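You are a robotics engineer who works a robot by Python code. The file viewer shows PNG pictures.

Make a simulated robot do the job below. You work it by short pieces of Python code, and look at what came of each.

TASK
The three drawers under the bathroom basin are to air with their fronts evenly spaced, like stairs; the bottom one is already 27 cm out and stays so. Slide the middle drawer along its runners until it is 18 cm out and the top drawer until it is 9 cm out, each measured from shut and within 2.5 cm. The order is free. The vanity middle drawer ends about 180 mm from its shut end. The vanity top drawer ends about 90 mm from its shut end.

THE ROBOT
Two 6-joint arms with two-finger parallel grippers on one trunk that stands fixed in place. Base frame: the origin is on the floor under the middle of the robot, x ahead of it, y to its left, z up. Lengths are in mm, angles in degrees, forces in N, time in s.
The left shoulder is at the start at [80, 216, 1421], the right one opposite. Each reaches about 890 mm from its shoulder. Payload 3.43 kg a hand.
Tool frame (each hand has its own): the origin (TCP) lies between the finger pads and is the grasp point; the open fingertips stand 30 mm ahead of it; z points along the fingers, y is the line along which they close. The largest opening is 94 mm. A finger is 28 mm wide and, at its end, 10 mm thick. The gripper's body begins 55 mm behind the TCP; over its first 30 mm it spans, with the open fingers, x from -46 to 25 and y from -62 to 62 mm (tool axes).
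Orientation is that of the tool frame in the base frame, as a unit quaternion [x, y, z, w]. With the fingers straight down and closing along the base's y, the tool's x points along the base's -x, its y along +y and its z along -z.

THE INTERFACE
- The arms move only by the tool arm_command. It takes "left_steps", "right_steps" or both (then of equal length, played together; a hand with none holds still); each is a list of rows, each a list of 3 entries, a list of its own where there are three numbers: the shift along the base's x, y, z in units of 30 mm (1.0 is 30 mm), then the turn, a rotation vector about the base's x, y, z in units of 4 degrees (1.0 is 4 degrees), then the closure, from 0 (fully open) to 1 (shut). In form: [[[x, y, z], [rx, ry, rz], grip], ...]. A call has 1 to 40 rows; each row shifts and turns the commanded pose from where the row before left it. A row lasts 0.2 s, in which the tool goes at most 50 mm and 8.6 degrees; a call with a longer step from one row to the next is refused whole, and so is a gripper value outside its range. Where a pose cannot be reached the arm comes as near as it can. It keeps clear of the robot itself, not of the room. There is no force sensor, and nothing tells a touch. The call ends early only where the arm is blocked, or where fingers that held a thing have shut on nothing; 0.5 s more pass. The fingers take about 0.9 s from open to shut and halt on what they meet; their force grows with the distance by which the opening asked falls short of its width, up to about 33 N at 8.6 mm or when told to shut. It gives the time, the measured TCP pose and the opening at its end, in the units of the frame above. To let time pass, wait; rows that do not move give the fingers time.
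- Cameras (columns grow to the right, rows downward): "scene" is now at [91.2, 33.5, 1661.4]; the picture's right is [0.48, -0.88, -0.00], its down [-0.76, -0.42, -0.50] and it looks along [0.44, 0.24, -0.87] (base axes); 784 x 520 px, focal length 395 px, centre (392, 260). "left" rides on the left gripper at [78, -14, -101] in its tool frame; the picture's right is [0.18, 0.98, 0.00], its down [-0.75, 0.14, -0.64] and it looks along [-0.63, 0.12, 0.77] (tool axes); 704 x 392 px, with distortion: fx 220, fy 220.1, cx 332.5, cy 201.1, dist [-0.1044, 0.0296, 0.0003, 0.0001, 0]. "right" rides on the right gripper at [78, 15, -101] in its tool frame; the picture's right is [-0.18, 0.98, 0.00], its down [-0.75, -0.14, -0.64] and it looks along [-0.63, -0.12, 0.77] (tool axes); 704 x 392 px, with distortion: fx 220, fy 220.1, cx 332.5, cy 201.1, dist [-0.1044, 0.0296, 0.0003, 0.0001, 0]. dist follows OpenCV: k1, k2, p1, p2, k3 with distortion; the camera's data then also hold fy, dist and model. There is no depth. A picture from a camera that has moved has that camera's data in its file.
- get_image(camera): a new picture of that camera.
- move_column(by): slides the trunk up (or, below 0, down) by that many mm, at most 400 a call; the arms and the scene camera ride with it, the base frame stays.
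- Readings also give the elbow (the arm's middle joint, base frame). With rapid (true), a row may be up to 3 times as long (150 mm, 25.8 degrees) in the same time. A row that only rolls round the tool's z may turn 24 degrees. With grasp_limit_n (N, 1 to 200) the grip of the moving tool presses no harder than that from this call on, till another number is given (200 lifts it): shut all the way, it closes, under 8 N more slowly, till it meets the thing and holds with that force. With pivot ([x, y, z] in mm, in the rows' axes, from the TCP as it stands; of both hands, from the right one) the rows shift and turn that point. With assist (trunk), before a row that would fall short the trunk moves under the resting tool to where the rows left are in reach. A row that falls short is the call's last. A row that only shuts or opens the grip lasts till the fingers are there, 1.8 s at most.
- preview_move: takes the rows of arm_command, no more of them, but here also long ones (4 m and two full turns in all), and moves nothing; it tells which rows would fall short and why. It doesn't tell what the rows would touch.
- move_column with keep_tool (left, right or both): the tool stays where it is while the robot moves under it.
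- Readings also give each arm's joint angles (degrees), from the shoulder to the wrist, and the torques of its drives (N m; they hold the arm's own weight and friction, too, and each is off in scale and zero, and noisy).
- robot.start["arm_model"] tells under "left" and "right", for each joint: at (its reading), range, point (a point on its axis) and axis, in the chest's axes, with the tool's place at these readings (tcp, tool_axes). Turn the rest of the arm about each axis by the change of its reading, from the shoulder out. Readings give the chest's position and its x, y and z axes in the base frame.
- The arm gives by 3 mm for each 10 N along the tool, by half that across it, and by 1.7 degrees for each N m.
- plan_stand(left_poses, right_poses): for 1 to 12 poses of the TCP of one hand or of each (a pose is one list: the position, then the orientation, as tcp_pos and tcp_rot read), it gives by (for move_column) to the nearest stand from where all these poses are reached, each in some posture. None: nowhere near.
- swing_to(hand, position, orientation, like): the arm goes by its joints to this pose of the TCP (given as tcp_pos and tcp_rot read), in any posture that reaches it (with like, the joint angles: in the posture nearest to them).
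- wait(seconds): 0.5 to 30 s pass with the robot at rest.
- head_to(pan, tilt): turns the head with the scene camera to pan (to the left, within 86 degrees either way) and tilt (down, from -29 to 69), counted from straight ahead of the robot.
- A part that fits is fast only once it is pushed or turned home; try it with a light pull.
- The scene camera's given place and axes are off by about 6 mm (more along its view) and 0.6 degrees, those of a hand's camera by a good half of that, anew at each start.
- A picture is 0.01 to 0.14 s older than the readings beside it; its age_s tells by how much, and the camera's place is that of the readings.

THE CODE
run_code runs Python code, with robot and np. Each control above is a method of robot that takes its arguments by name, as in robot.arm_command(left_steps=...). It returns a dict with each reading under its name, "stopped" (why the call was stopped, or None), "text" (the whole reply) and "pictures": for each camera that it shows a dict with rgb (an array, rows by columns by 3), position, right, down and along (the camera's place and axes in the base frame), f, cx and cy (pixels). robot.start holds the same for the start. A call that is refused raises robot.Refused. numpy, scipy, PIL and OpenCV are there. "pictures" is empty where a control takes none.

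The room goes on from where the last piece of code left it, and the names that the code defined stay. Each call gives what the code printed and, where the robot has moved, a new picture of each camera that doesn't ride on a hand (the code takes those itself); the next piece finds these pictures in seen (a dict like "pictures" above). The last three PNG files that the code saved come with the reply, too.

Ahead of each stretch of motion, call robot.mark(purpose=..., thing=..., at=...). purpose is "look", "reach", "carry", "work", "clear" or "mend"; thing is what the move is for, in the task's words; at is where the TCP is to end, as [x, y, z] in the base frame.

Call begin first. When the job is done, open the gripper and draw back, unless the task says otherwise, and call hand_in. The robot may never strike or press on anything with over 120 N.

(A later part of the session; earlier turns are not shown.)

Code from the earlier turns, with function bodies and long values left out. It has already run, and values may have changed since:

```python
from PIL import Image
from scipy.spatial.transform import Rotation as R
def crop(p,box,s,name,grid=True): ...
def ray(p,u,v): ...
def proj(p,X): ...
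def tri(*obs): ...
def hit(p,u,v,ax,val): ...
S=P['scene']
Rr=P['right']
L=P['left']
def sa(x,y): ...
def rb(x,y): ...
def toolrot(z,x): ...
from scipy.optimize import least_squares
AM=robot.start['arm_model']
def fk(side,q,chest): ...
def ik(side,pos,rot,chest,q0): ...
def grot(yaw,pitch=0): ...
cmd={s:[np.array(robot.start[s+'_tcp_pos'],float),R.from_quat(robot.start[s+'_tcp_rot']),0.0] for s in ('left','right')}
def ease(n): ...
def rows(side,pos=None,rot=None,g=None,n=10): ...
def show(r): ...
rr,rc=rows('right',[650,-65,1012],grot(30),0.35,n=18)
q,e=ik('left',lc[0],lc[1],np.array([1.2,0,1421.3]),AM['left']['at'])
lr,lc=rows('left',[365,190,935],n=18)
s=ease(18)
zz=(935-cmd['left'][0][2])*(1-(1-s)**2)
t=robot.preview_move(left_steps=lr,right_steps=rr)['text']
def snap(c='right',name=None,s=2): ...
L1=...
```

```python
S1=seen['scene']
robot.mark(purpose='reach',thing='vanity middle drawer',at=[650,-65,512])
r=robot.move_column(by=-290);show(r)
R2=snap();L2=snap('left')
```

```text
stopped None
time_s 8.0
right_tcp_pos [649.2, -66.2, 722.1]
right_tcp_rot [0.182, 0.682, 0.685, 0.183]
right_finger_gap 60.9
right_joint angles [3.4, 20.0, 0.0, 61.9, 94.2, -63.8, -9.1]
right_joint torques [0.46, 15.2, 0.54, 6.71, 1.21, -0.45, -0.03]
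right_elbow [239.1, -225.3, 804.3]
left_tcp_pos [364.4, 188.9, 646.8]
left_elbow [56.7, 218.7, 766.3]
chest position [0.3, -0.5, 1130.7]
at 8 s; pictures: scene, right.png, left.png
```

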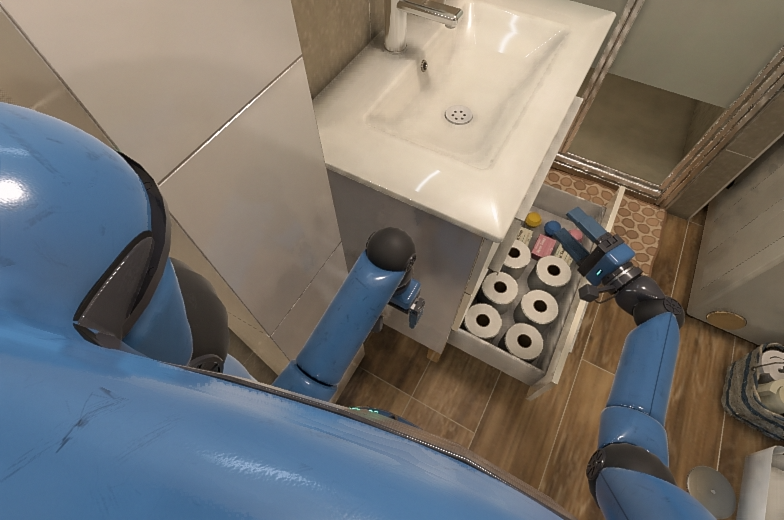

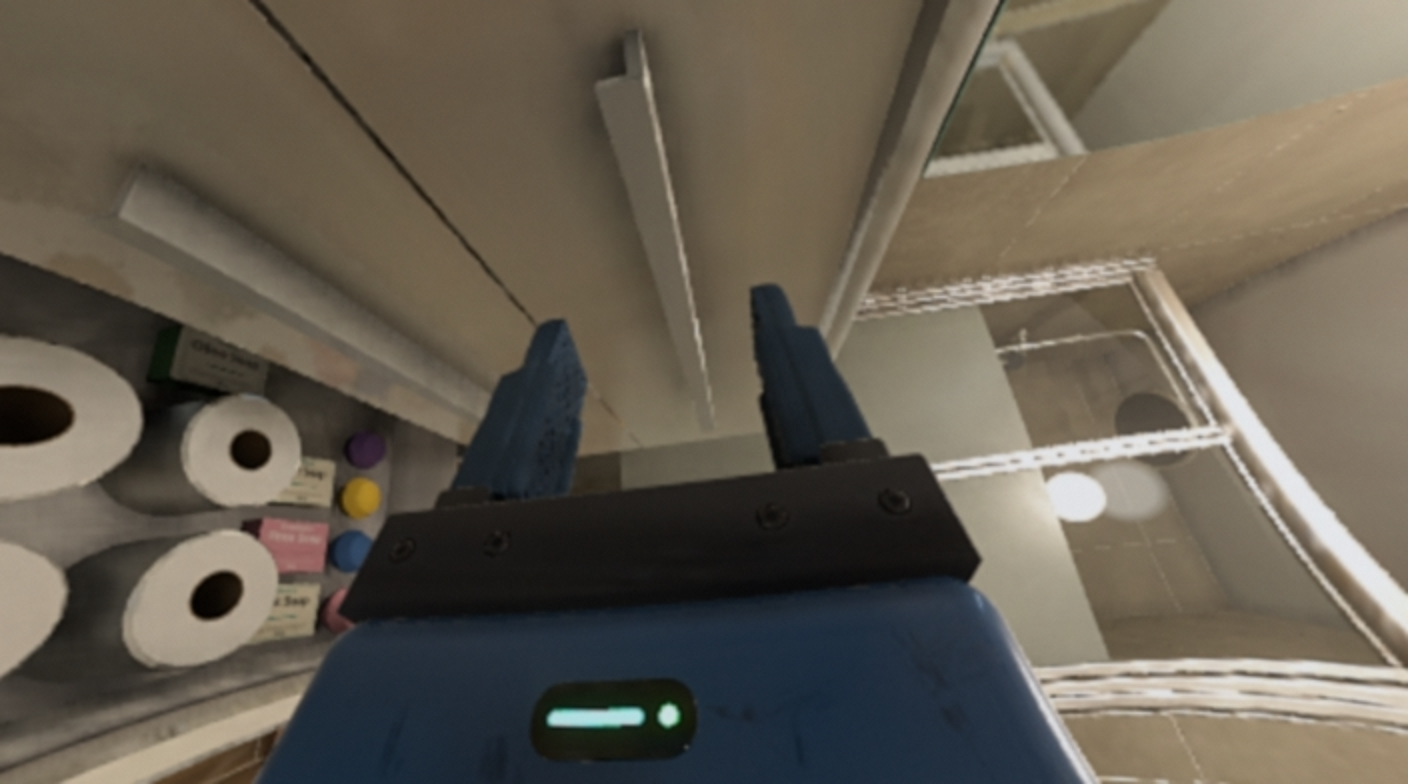

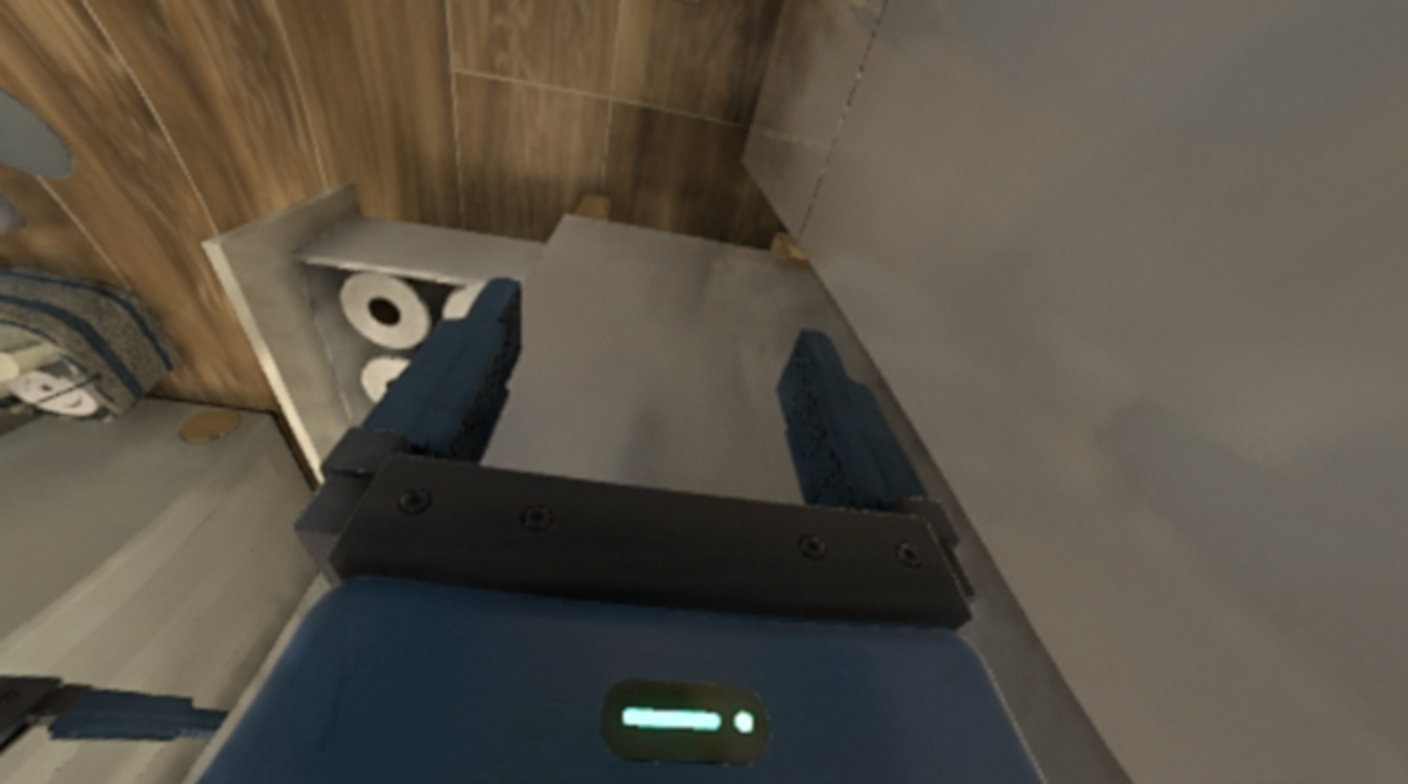

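```python
S2=seen['scene']
crop(R2,(285,5,345,65),14,'a.png');crop(R2,(45,70,115,130),14,'b.png')
print('top outer top',tri((R2,323,39.5),(Rr,513.7,106.3)))
print('top outer bottom',tri((R2,298,43),(Rr,509,102)))
print('top root',tri((R2,319,14.5),(Rr,534.5,103.8)))
print('mid outer top',tri((R2,59.5,107.5),rb(652,378)))
print('mid root',tri((R2,70,84),rb(725,378)))
print('base front',hit(L1,320,4,2,250),hit(S,365,409,2,250),hit(S2,395,415,2,250))
```

```text
top outer top (array([618.4,  27.6, 729.5]), [0.2, 0.2])
top outer bottom (array([617.8,  30.2, 713.3]), [0.9, 0.9])
top root (array([619.6,  58.5, 728.8]), [0.1, 0.1])
mid outer top (array([605.4,   8.1, 550.9]), [0.2, 0.2])
mid root (array([619.3,  58. , 513.5]), [0.6, 0.6])
base front [240.7 132.1 250. ] [247.5 224.3 250. ] [241.  107.2 250. ]
at 8 s; pictures: a.png, b.png
```

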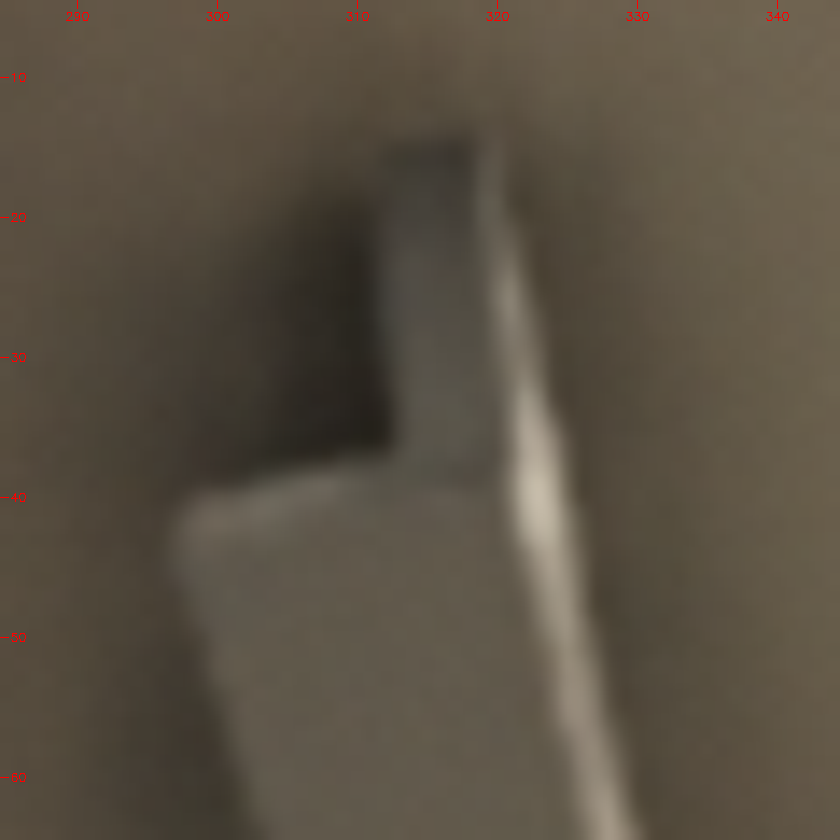

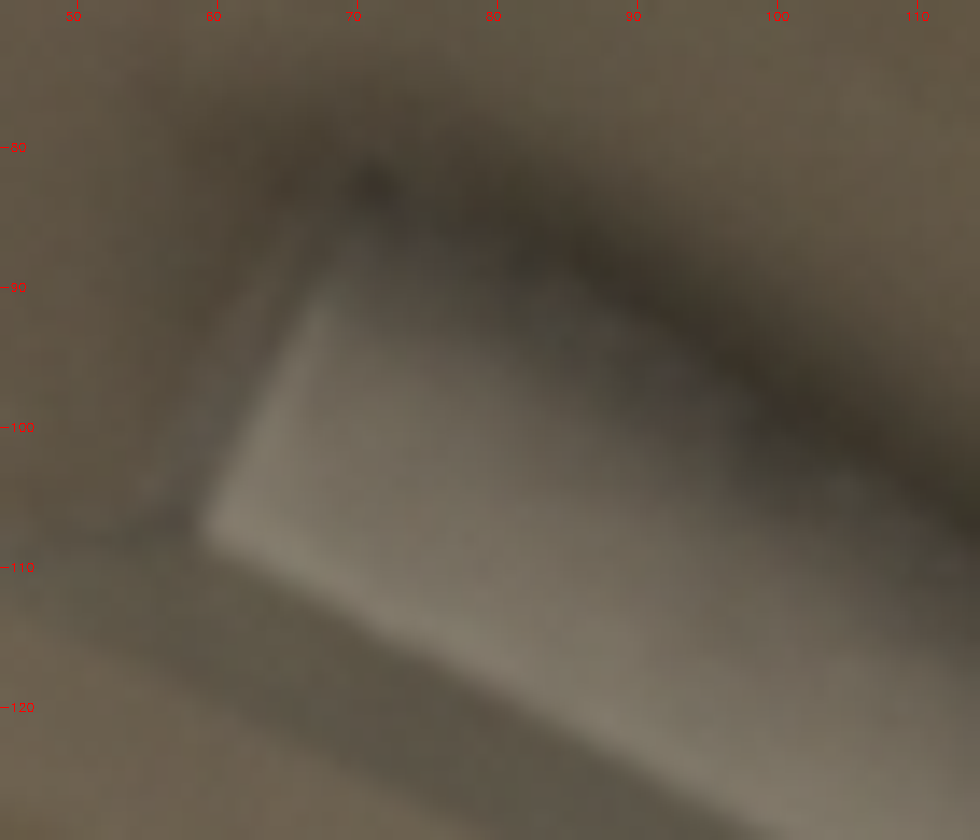

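```python
print(hit(R2,59.5,107.5,1,28))
robot.mark(purpose='reach',thing='vanity middle drawer',at=[650,-65,506])
r=robot.move_column(by=-216);show(r)
R3=snap();crop(R3,(285,5,345,65),14,'a.png');L3=snap('left')
```

```text
[617.7  28.  520.5]
stopped None
time_s 11.2
right_tcp_pos [649.3, -66.0, 506.2]
right_tcp_rot [0.182, 0.682, 0.685, 0.183]
right_finger_gap 60.9
right_joint angles [3.5, 20.0, 0.0, 61.8, 94.3, -63.9, -9.2]
right_joint torques [0.58, 14.28, 0.67, 6.95, 1.23, -0.44, -0.05]
right_elbow [238.3, -224.2, 585.0]
left_tcp_pos [363.0, 189.1, 429.3]
left_elbow [57.9, 216.5, 551.1]
chest position [1.1, 0.0, 914.7]
at 11 s; pictures: scene, right.png, a.png, left.png
```

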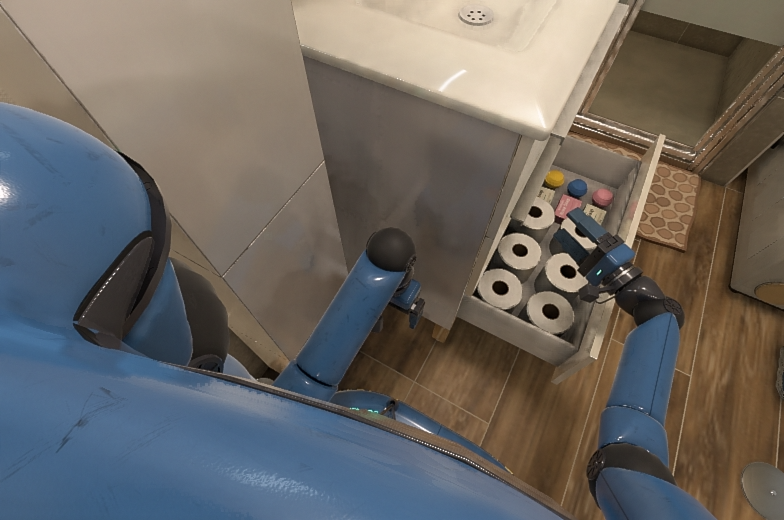

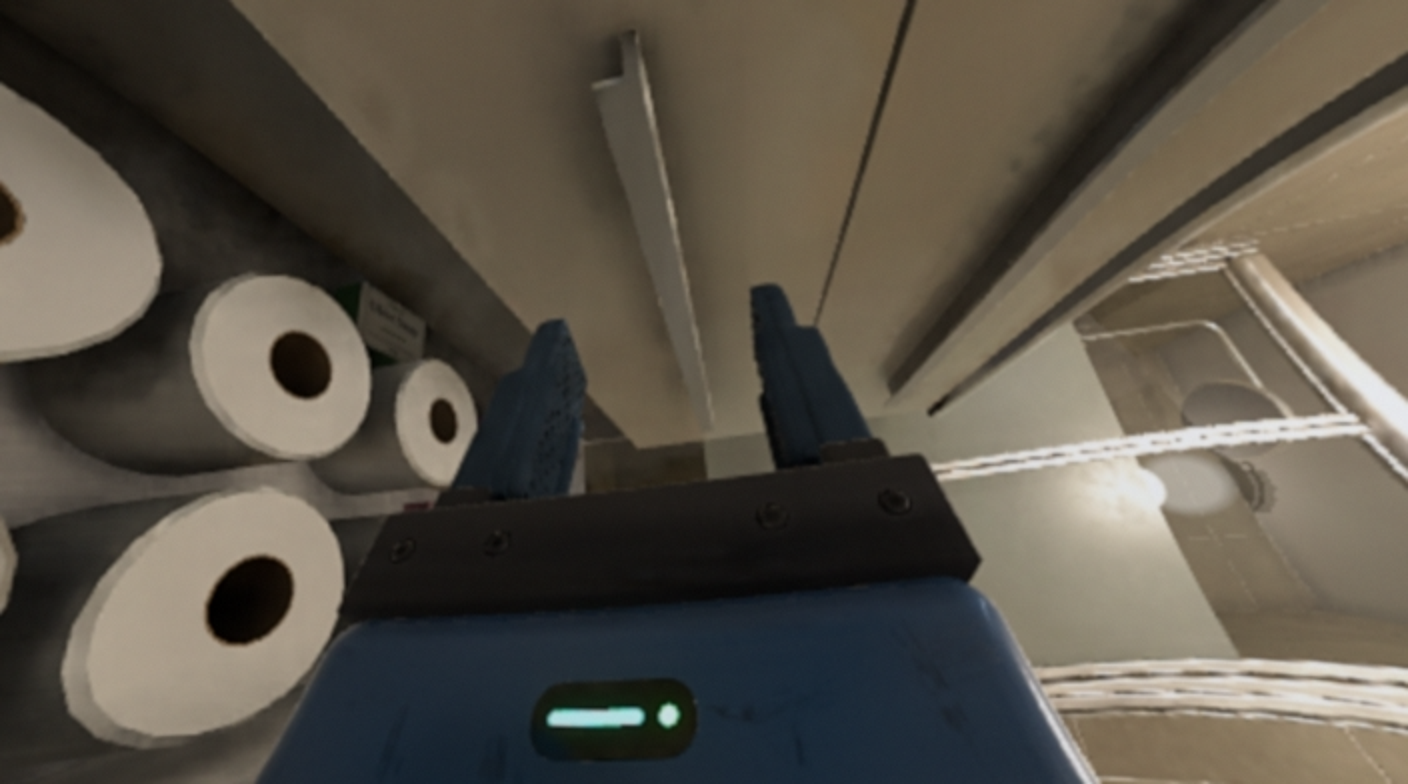

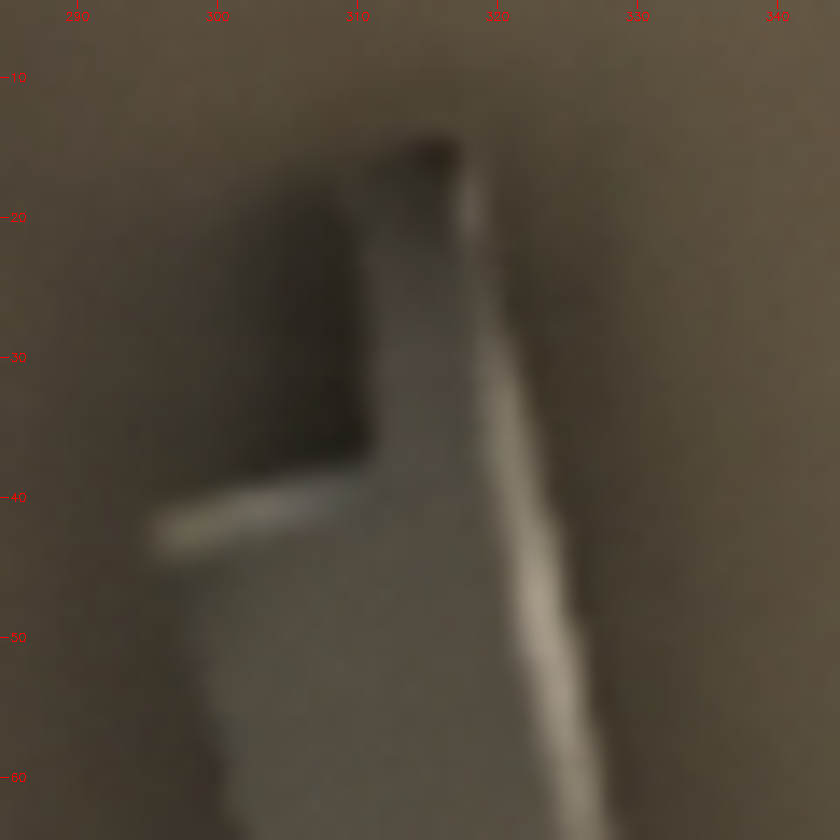

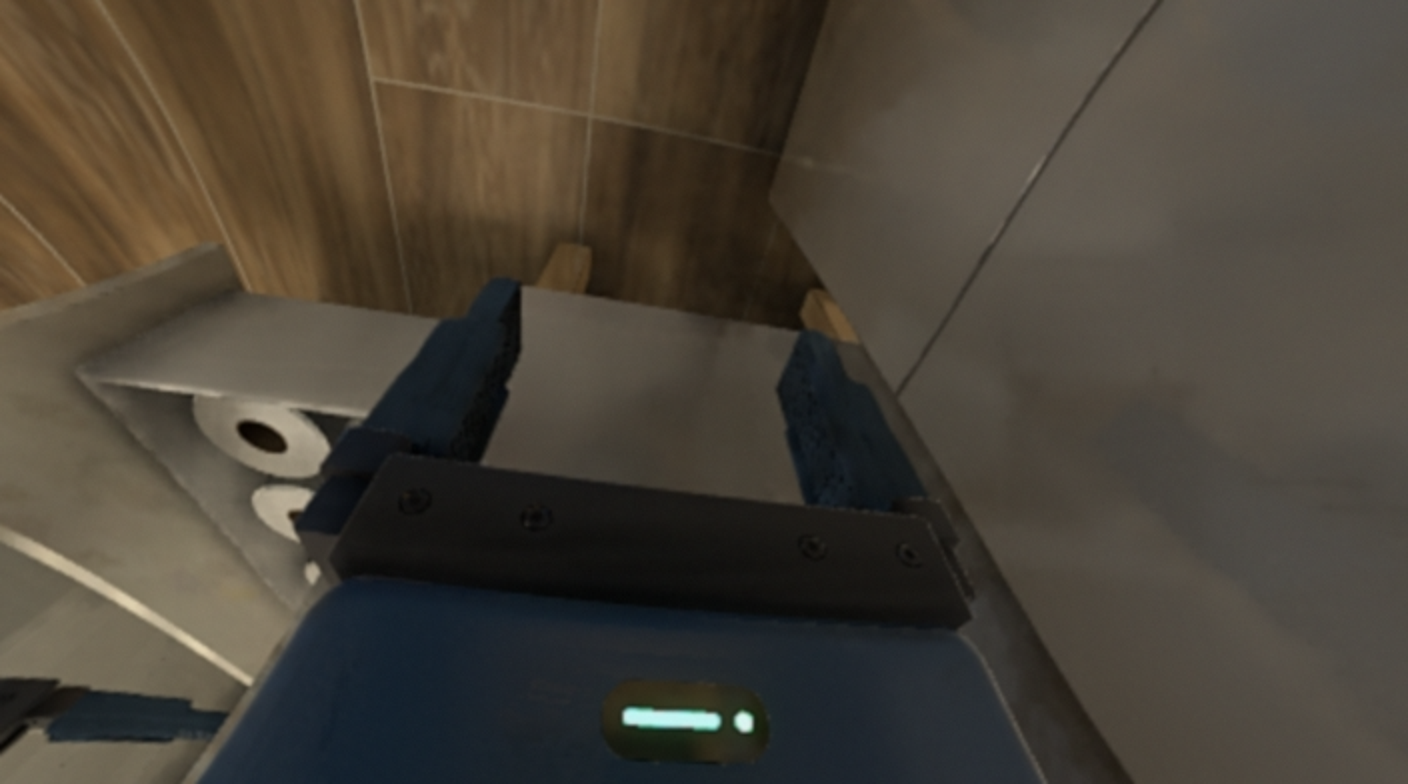

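```python
S3=seen['scene']
print('mid outer top',tri((R2,59,107.5),(R3,321.5,40)))
print('mid root',tri((R2,70,84),(R3,318.5,14.5)))
print('mid outer bottom',hit(R3,295.5,44,1,28))
print('far end',hit(R3,357,214,0,1040),hit(R2,358,214,0,1040), tri((R2,351,216),(R3,447,198)))
# gap line between top and middle fronts: intersect the two view planes
def plane(p,a,b):
    o,d1=ray(p,*a);_,d2=ray(p,*b);n=np.cross(d1,d2);return n,n@o
n1,c1=plane(R2,(127.5,1),(263,156));n2,c2=plane(R3,(455,1),(409,158))
for X in (620,700,850): print(X,np.linalg.solve(np.array([n1,n2,[1,0,0]]),[c1,c2,X]).round(1))
crop(S3,(440,100,680,400),4,'a.png')
```

```text
mid outer top (array([621.5,  32.8, 512.2]), [0.9, 0.9])
mid root (array([620.2,  58.6, 512.4]), [0.0, 0.0])
mid outer bottom [618.4  28.  495.6]
far end [1040.    34.4  512.1] [1040.    35.6  729.9] (array([1007.6,   27.9,  714. ]), [4.0, 4.0])
620 [620.   62.4 611.1]
700 [700.   62.7 611.6]
850 [850.   63.3 612.4]
at 11 s; pictures: a.png
```

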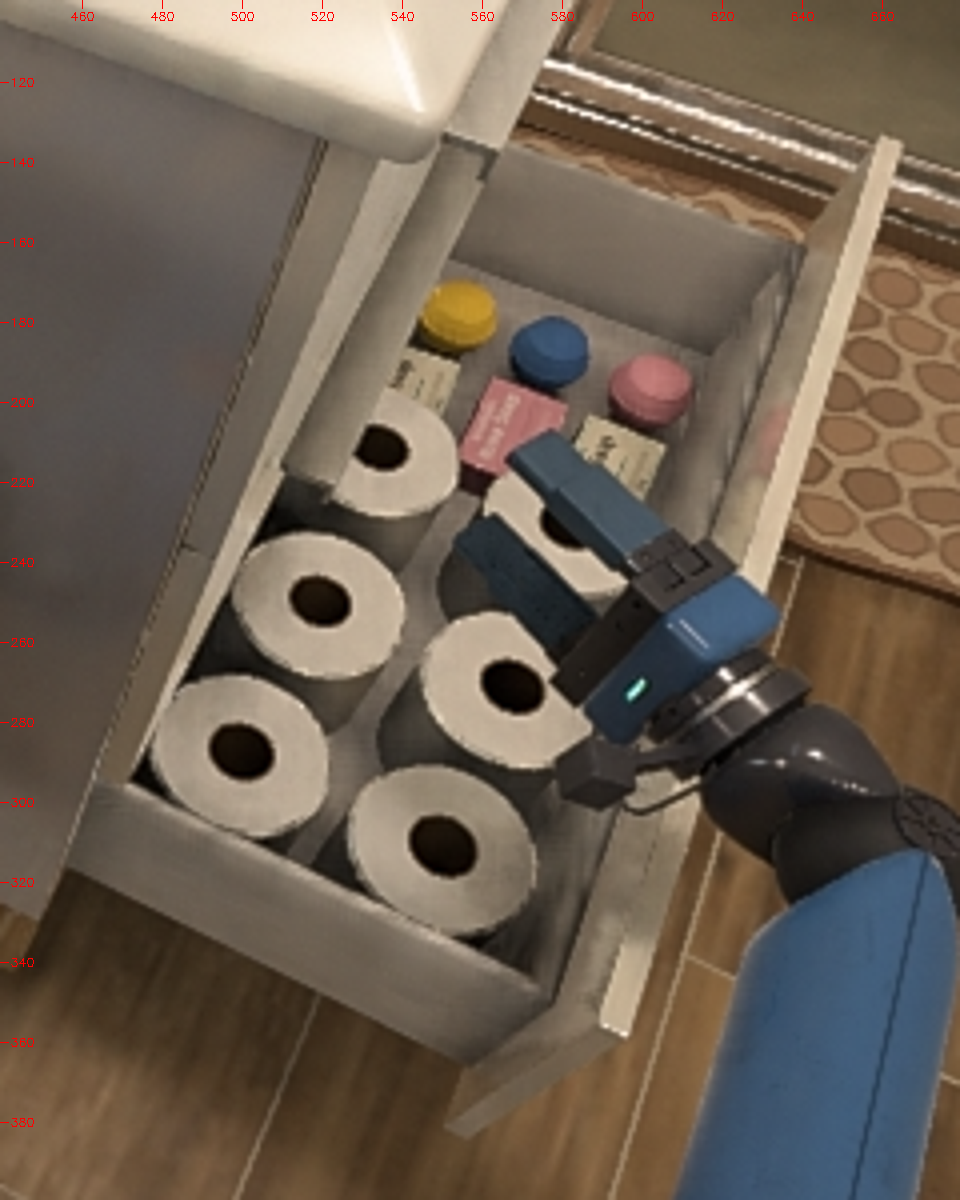

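```python
cmd['right'][0]=np.array([650,-65.5,506.]);cmd['left'][0]=np.array([365,190,429.])
rr,rc=rows('right',[668,19,504],n=8)
print(robot.preview_move(right_steps=rr+[[[0,-1,0],[0,0,0],.35]]*8)['text'])
robot.mark(purpose='reach',thing='vanity middle drawer',at=[668,19,504])
r=robot.arm_command(right_steps=rr+[[[0,0,0],[0,0,0],1.0]]);cmd['right']=rc;cmd['right'][2]=1.0;show(r)
R4=snap();S4=robot.get_image(camera='scene')['pictures']['scene'];crop(S4,(460,140,620,300),6,'a.png')
```

```text
every row is in reach
stopped None
time_s 14.1
right_tcp_pos [667.1, 18.9, 505.3]
right_tcp_rot [0.182, 0.682, 0.685, 0.182]
right_finger_gap 17.1
right_joint angles [-6.7, 24.6, 0.0, 54.3, 98.3, -54.3, -13.7]
right_joint torques [0.35, 15.22, 0.3, 7.04, 0.87, -0.26, 0.03]
right_elbow [262.1, -196.1, 602.9]
left_tcp_pos [362.9, 189.1, 428.8]
left_elbow [57.9, 216.5, 551.1]
chest position [0.9, 0.0, 914.6]
at 14 s; pictures: scene, right.png, a.png
```

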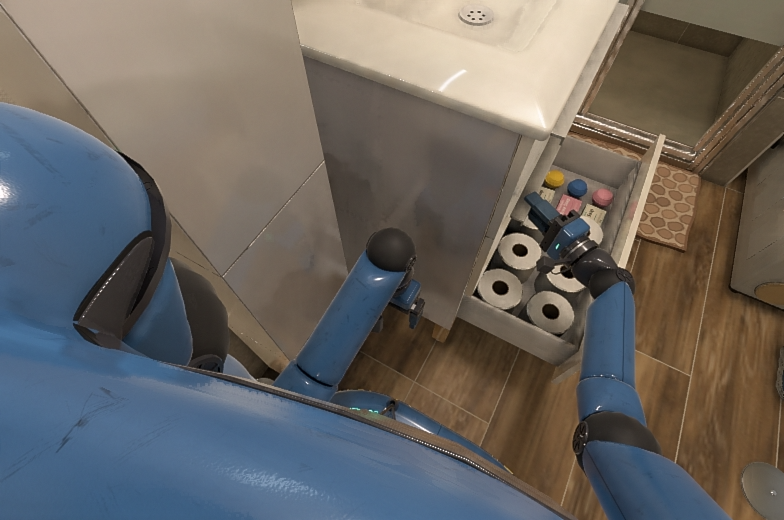

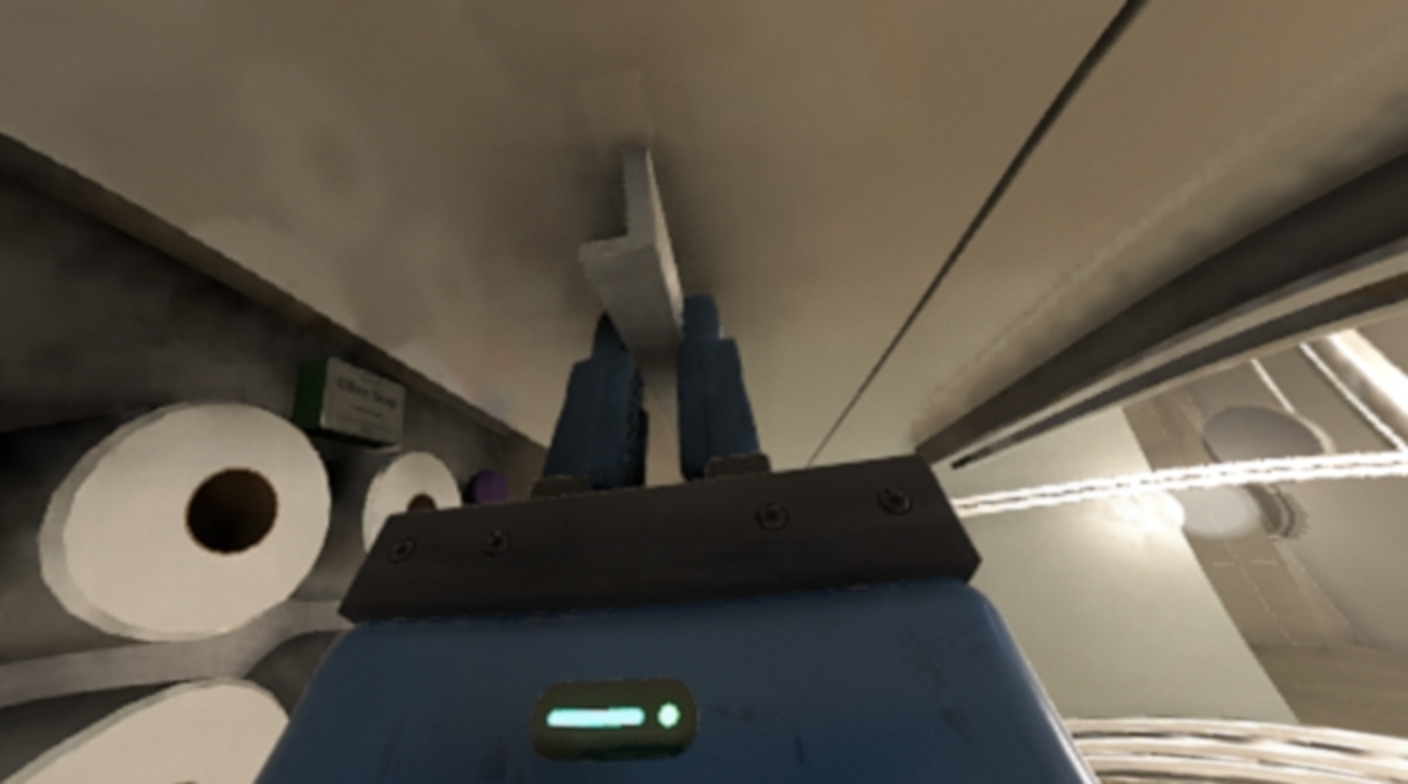

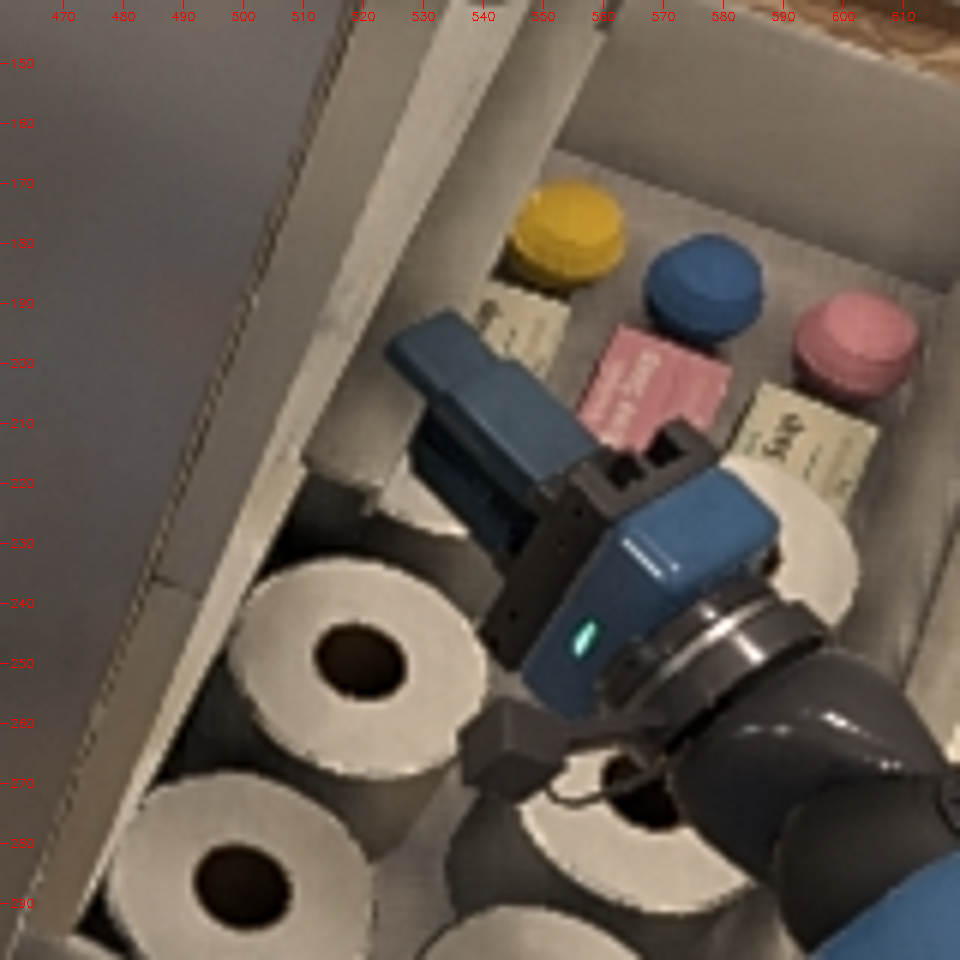

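```python
rr,rc=rows('right',[668,-161,504],n=18)
robot.mark(purpose='work',thing='vanity middle drawer',at=[668,-161,504])
r=robot.arm_command(right_steps=rr);cmd['right']=rc;show(r)
R5=snap();S5=robot.get_image(camera='scene')['pictures']['scene'];crop(S5,(440,60,720,400),4,'a.png')
```

```text
stopped None
time_s 18.1
right_tcp_pos [668.1, -160.1, 504.2]
right_tcp_rot [0.182, 0.682, 0.685, 0.18]
right_finger_gap 17.1
right_joint angles [14.2, 27.7, 0.0, 49.3, 93.8, -75.0, -13.5]
right_joint torques [2.17, 13.02, 0.52, 5.12, 0.27, 0.43, 0.01]
right_elbow [276.7, -261.3, 609.3]
left_tcp_pos [364.4, 189.7, 428.7]
left_elbow [57.9, 216.5, 551.1]
chest position [0.6, 0.3, 914.7]
at 18 s; pictures: scene, right.png, a.png
```

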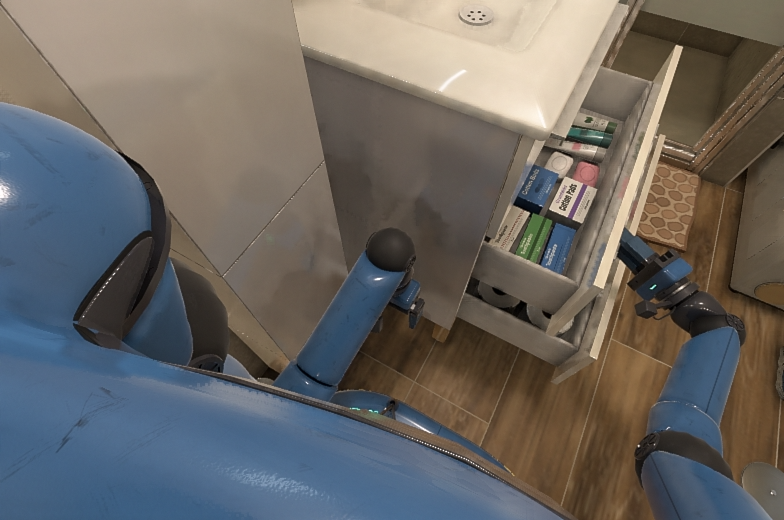

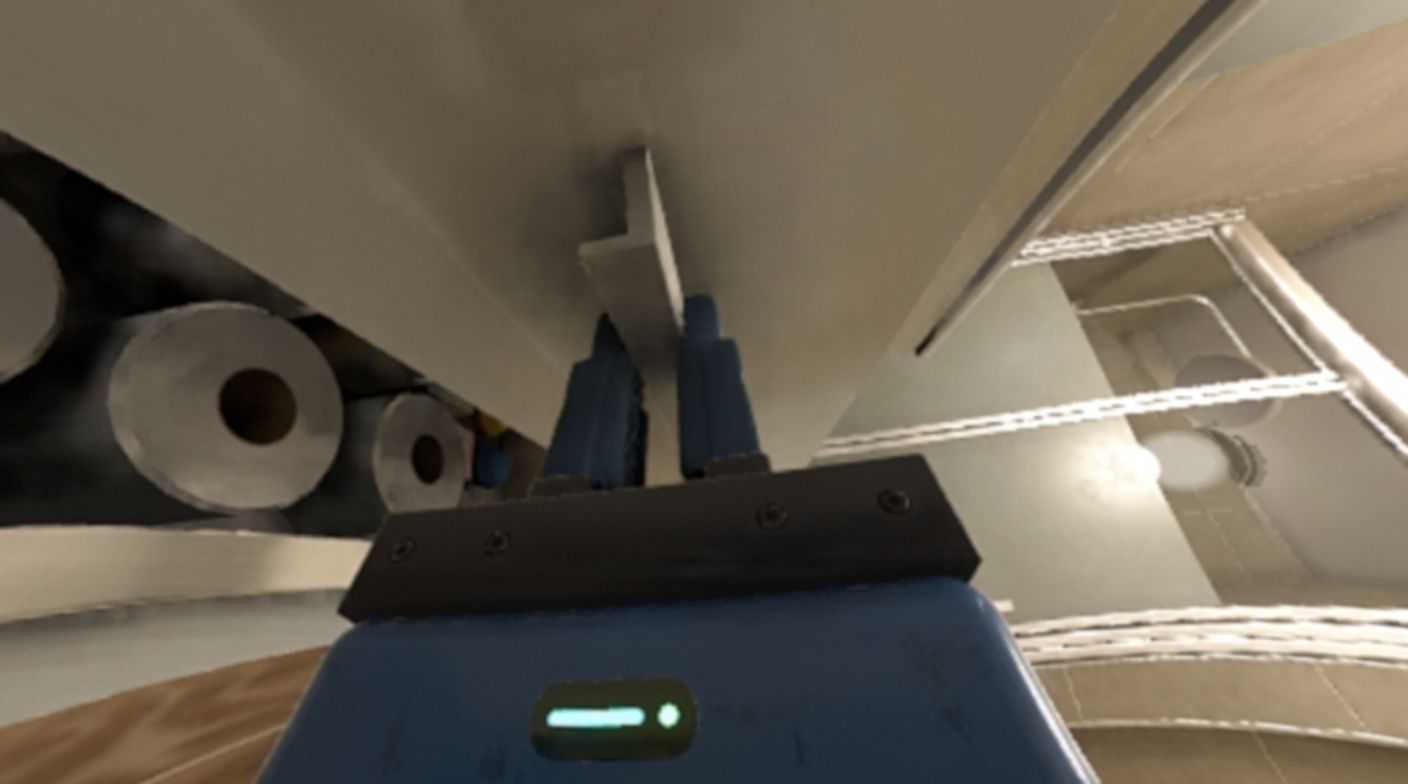

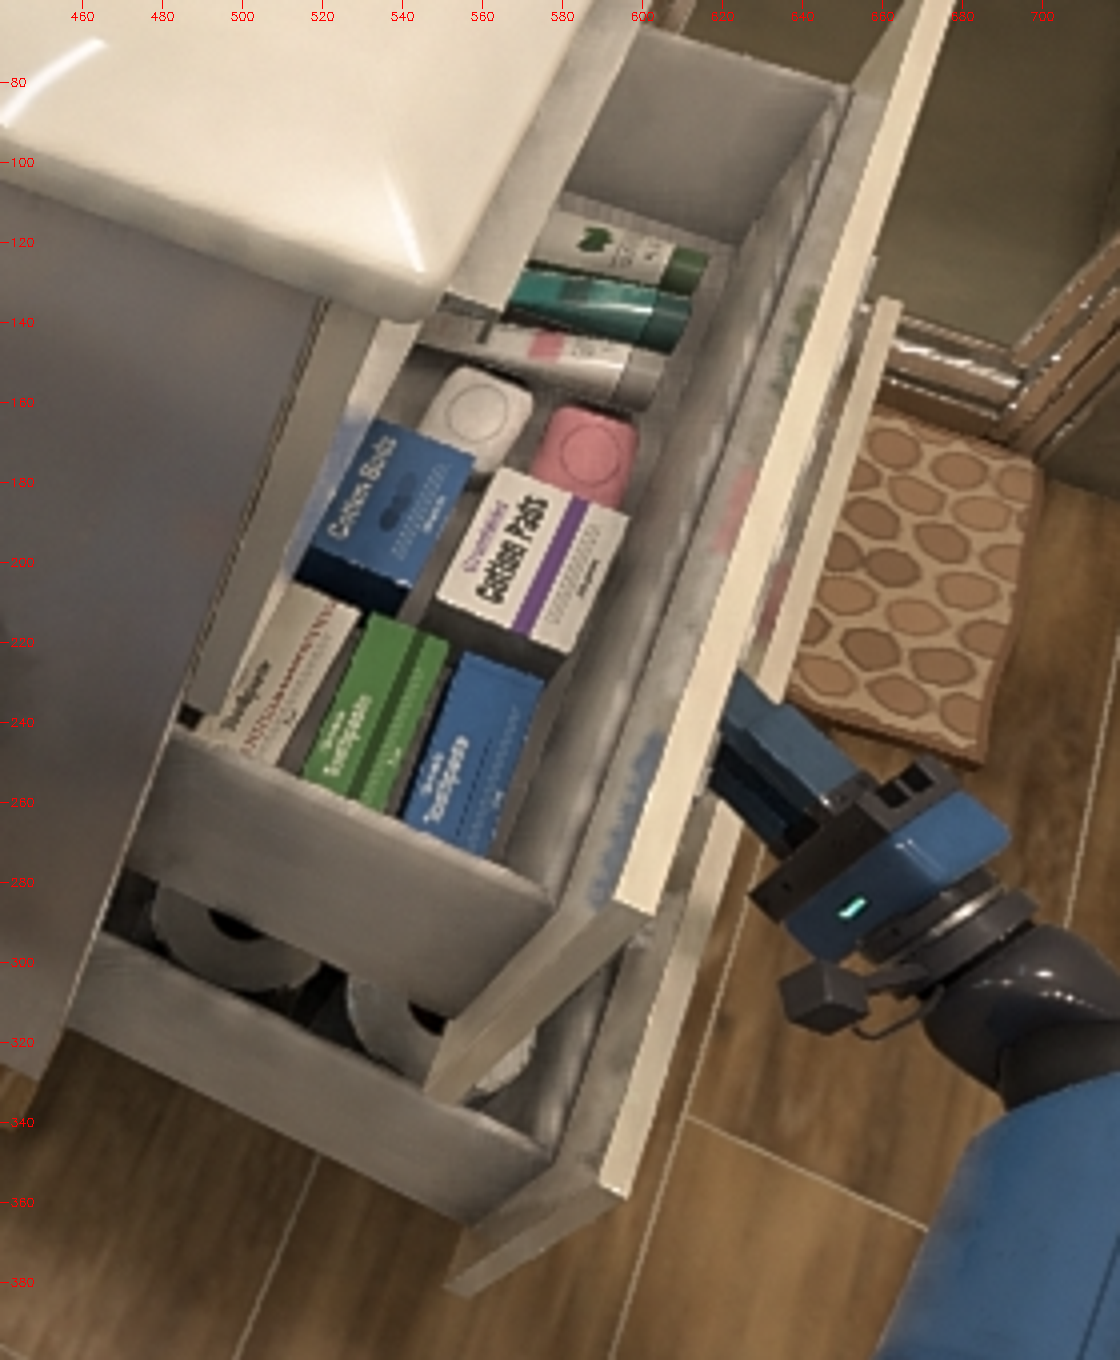

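```python
def s5(x,y): return (S5,440+x/4-.5,60+y/4-.5)
print('mid front corner',hit(*s5(653,913),2,611),'bottom',hit(*s5(626,1198),2,395),'top(shut) lower corner',hit(*s5(212,716),2,613))
C=np.array([480,-121,611.])
for up in (0,216):
    ch=np.array([1,0,914.7+up])
    for y in (19,-71):
        q,e=ik('right',np.array([668,y,721]),grot(30),ch,[0,25,0,60,90,-60,0]);pts=fk('right',q,ch)[2]
        a,b=pts[4],pts[5];t=np.clip((C-a)@(b-a)/((b-a)@(b-a)),0,1)
        print(up,y,q.round(),np.linalg.norm(a+t*(b-a)-C).round(),(a+t*(b-a)-C).round())
```

```text
mid front corner [ 477.6 -120.8  611. ] bottom [ 470.8 -209.   395. ] top(shut) lower corner [478.7  60.1 613. ]
0 19 [ -7.  26.   0.  92.  71. -58.  34.] 76.0 [-22. -50.  52.]
0 -71 [  4.  25.   0.  93.  77. -67.  31.] 132.0 [ -33. -119.   46.]
216 19 [ -7.  24.   0.  55.  98. -54. -13.] 132.0 [ 28. -44. 121.]
216 -71 [  4.  24.   0.  56.  95. -64. -11.] 174.0 [  14. -123.  123.]
at 18 s; pictures: none, as the robot has not moved
```

```python
from scipy.interpolate import PchipInterpolator
def path(side,wps,n):
    W=np.array([cmd[side][0]]+wps,float);d=np.r_[0,np.cumsum(np.linalg.norm(np.diff(W,axis=0),axis=1))]
    Q=PchipInterpolator(d,W)(ease(n)*d[-1])
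    return [[(x/30).tolist(),[0,0,0],cmd[side][2]] for x in np.diff(Q,axis=0)],[W[-1],cmd[side][1],cmd[side][2]],Q
robot.mark(purpose='clear',thing='vanity middle drawer',at=[664,-203,506])
cmd['right'][2]=0.35
rr,rc=rows('right',[664,-203,506],n=4)
r=robot.arm_command(right_steps=[[[0,0,0],[0,0,0],0.35]]+rr);cmd['right']=rc;show(r)
rr,rc,Q=path('right',[[662,-205,580],[660,-195,665],[660,-155,713],[663,-80,722],[668,19,721]],16)
print(Q.round());t=robot.preview_move(right_steps=rr)['text'];print(t)
if r['stopped'] is None and r['right_finger_gap']>55 and 'would fall' not in t:
    robot.mark(purpose='reach',thing='vanity top drawer',at=[668,19,721])
    r=robot.arm_command(right_steps=rr);cmd['right']=rc;show(r)
R6=snap()
```

```text
stopped None
time_s 20.2
right_tcp_pos [661.1, -202.7, 506.3]
right_tcp_rot [0.185, 0.682, 0.683, 0.183]
right_finger_gap 61.8
right_joint angles [19.0, 28.7, 0.0, 47.9, 92.8, -79.1, -13.5]
right_joint torques [0.35, 17.13, 0.17, 6.66, 1.19, -0.55, -0.01]
right_elbow [274.3, -282.0, 614.1]
left_tcp_pos [364.8, 189.2, 429.2]
left_elbow [57.9, 216.5, 551.1]
chest position [1.1, 0.0, 914.6]
[[ 664. -203.  506.]
 [ 664. -203.  510.]
 [ 664. -204.  523.]
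 [ 663. -205.  543.]
 [ 662. -205.  568.]
 [ 661. -204.  598.]
 [ 660. -201.  633.]
 [ 660. -195.  667.]
 [ 660. -174.  700.]
 [ 660. -144.  716.]
 [ 662. -108.  721.]
 [ 663.  -73.  722.]
 [ 665.  -43.  722.]
 [ 666.  -18.  722.]
 [ 667.    2.  721.]
 [ 668.   15.  721.]
 [ 668.   19.  721.]]
every row is in reach
stopped None
time_s 23.7
right_tcp_pos [667.9, 17.1, 718.9]
right_tcp_rot [0.186, 0.682, 0.683, 0.183]
right_finger_gap 61.8
right_joint angles [-6.6, 25.4, 0.0, 92.4, 70.8, -57.9, 33.6]
right_joint torques [0.27, 16.54, 0.29, 6.68, 1.04, 0.54, -0.01]
right_elbow [268.6, -194.8, 603.6]
left_tcp_pos [364.8, 189.2, 429.2]
left_elbow [57.9, 216.5, 551.1]
chest position [1.1, 0.0, 914.6]
at 24 s; pictures: scene, right.png
```

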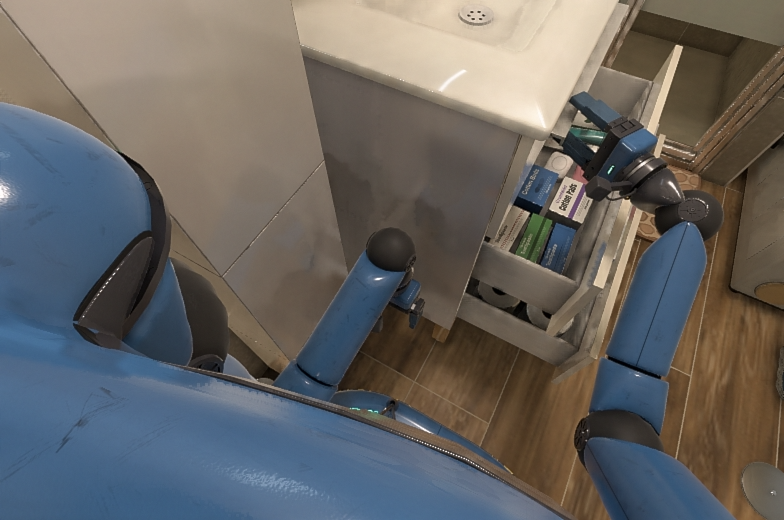

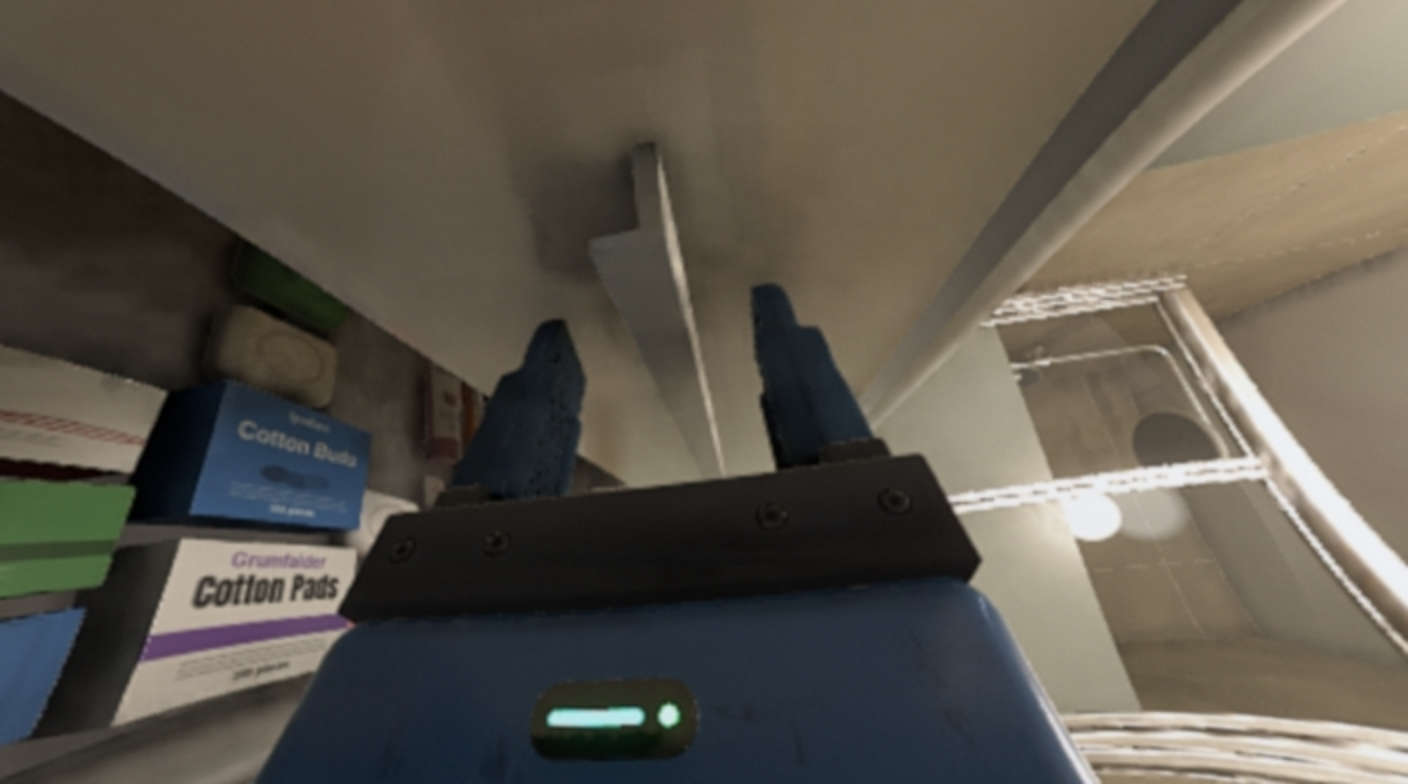

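```python
robot.mark(purpose='reach',thing='vanity top drawer',at=[668,19,721])
r=robot.arm_command(right_steps=[[[0,0,0],[0,0,0],1.0]]);cmd['right'][2]=1.0;show(r)
R7=snap(name='r7.png')
if 13<r['right_finger_gap']<21:
    y=r['right_tcp_pos'][1]-91
    rr,rc=rows('right',[668,y,721],n=12)
    robot.mark(purpose='work',thing='vanity top drawer',at=[668,y,721])
    r=robot.arm_command(right_steps=rr);cmd['right']=rc;show(r)
R8=snap();S8=robot.get_image(camera='scene')['pictures']['scene'];crop(S8,(440,60,720,400),4,'a.png')
```

```text
stopped None
time_s 25.1
right_tcp_pos [666.1, 17.5, 721.4]
right_tcp_rot [0.186, 0.68, 0.685, 0.184]
right_finger_gap 16.8
right_joint angles [-6.6, 25.5, 0.0, 92.6, 70.8, -57.9, 33.7]
right_joint torques [0.12, 13.85, 0.33, 5.15, 0.4, -0.08, 0.02]
right_elbow [268.6, -194.8, 603.6]
left_tcp_pos [362.7, 189.9, 430.6]
left_elbow [57.9, 216.5, 551.1]
chest position [0.8, 0.0, 914.7]
stopped None
time_s 27.7
right_tcp_pos [667.4, -71.4, 721.1]
right_tcp_rot [0.185, 0.681, 0.685, 0.183]
right_finger_gap 16.8
right_joint angles [4.1, 25.2, 0.0, 93.0, 77.3, -67.2, 30.9]
right_joint torques [1.87, 14.77, 0.62, 6.0, 0.68, 0.18, 0.06]
right_elbow [271.6, -230.5, 602.0]
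left_tcp_pos [365.0, 189.4, 429.2]
left_elbow [57.9, 216.5, 551.1]
chest position [1.0, 0.2, 914.6]
at 28 s; pictures: scene, r7.png, right.png, a.png
```

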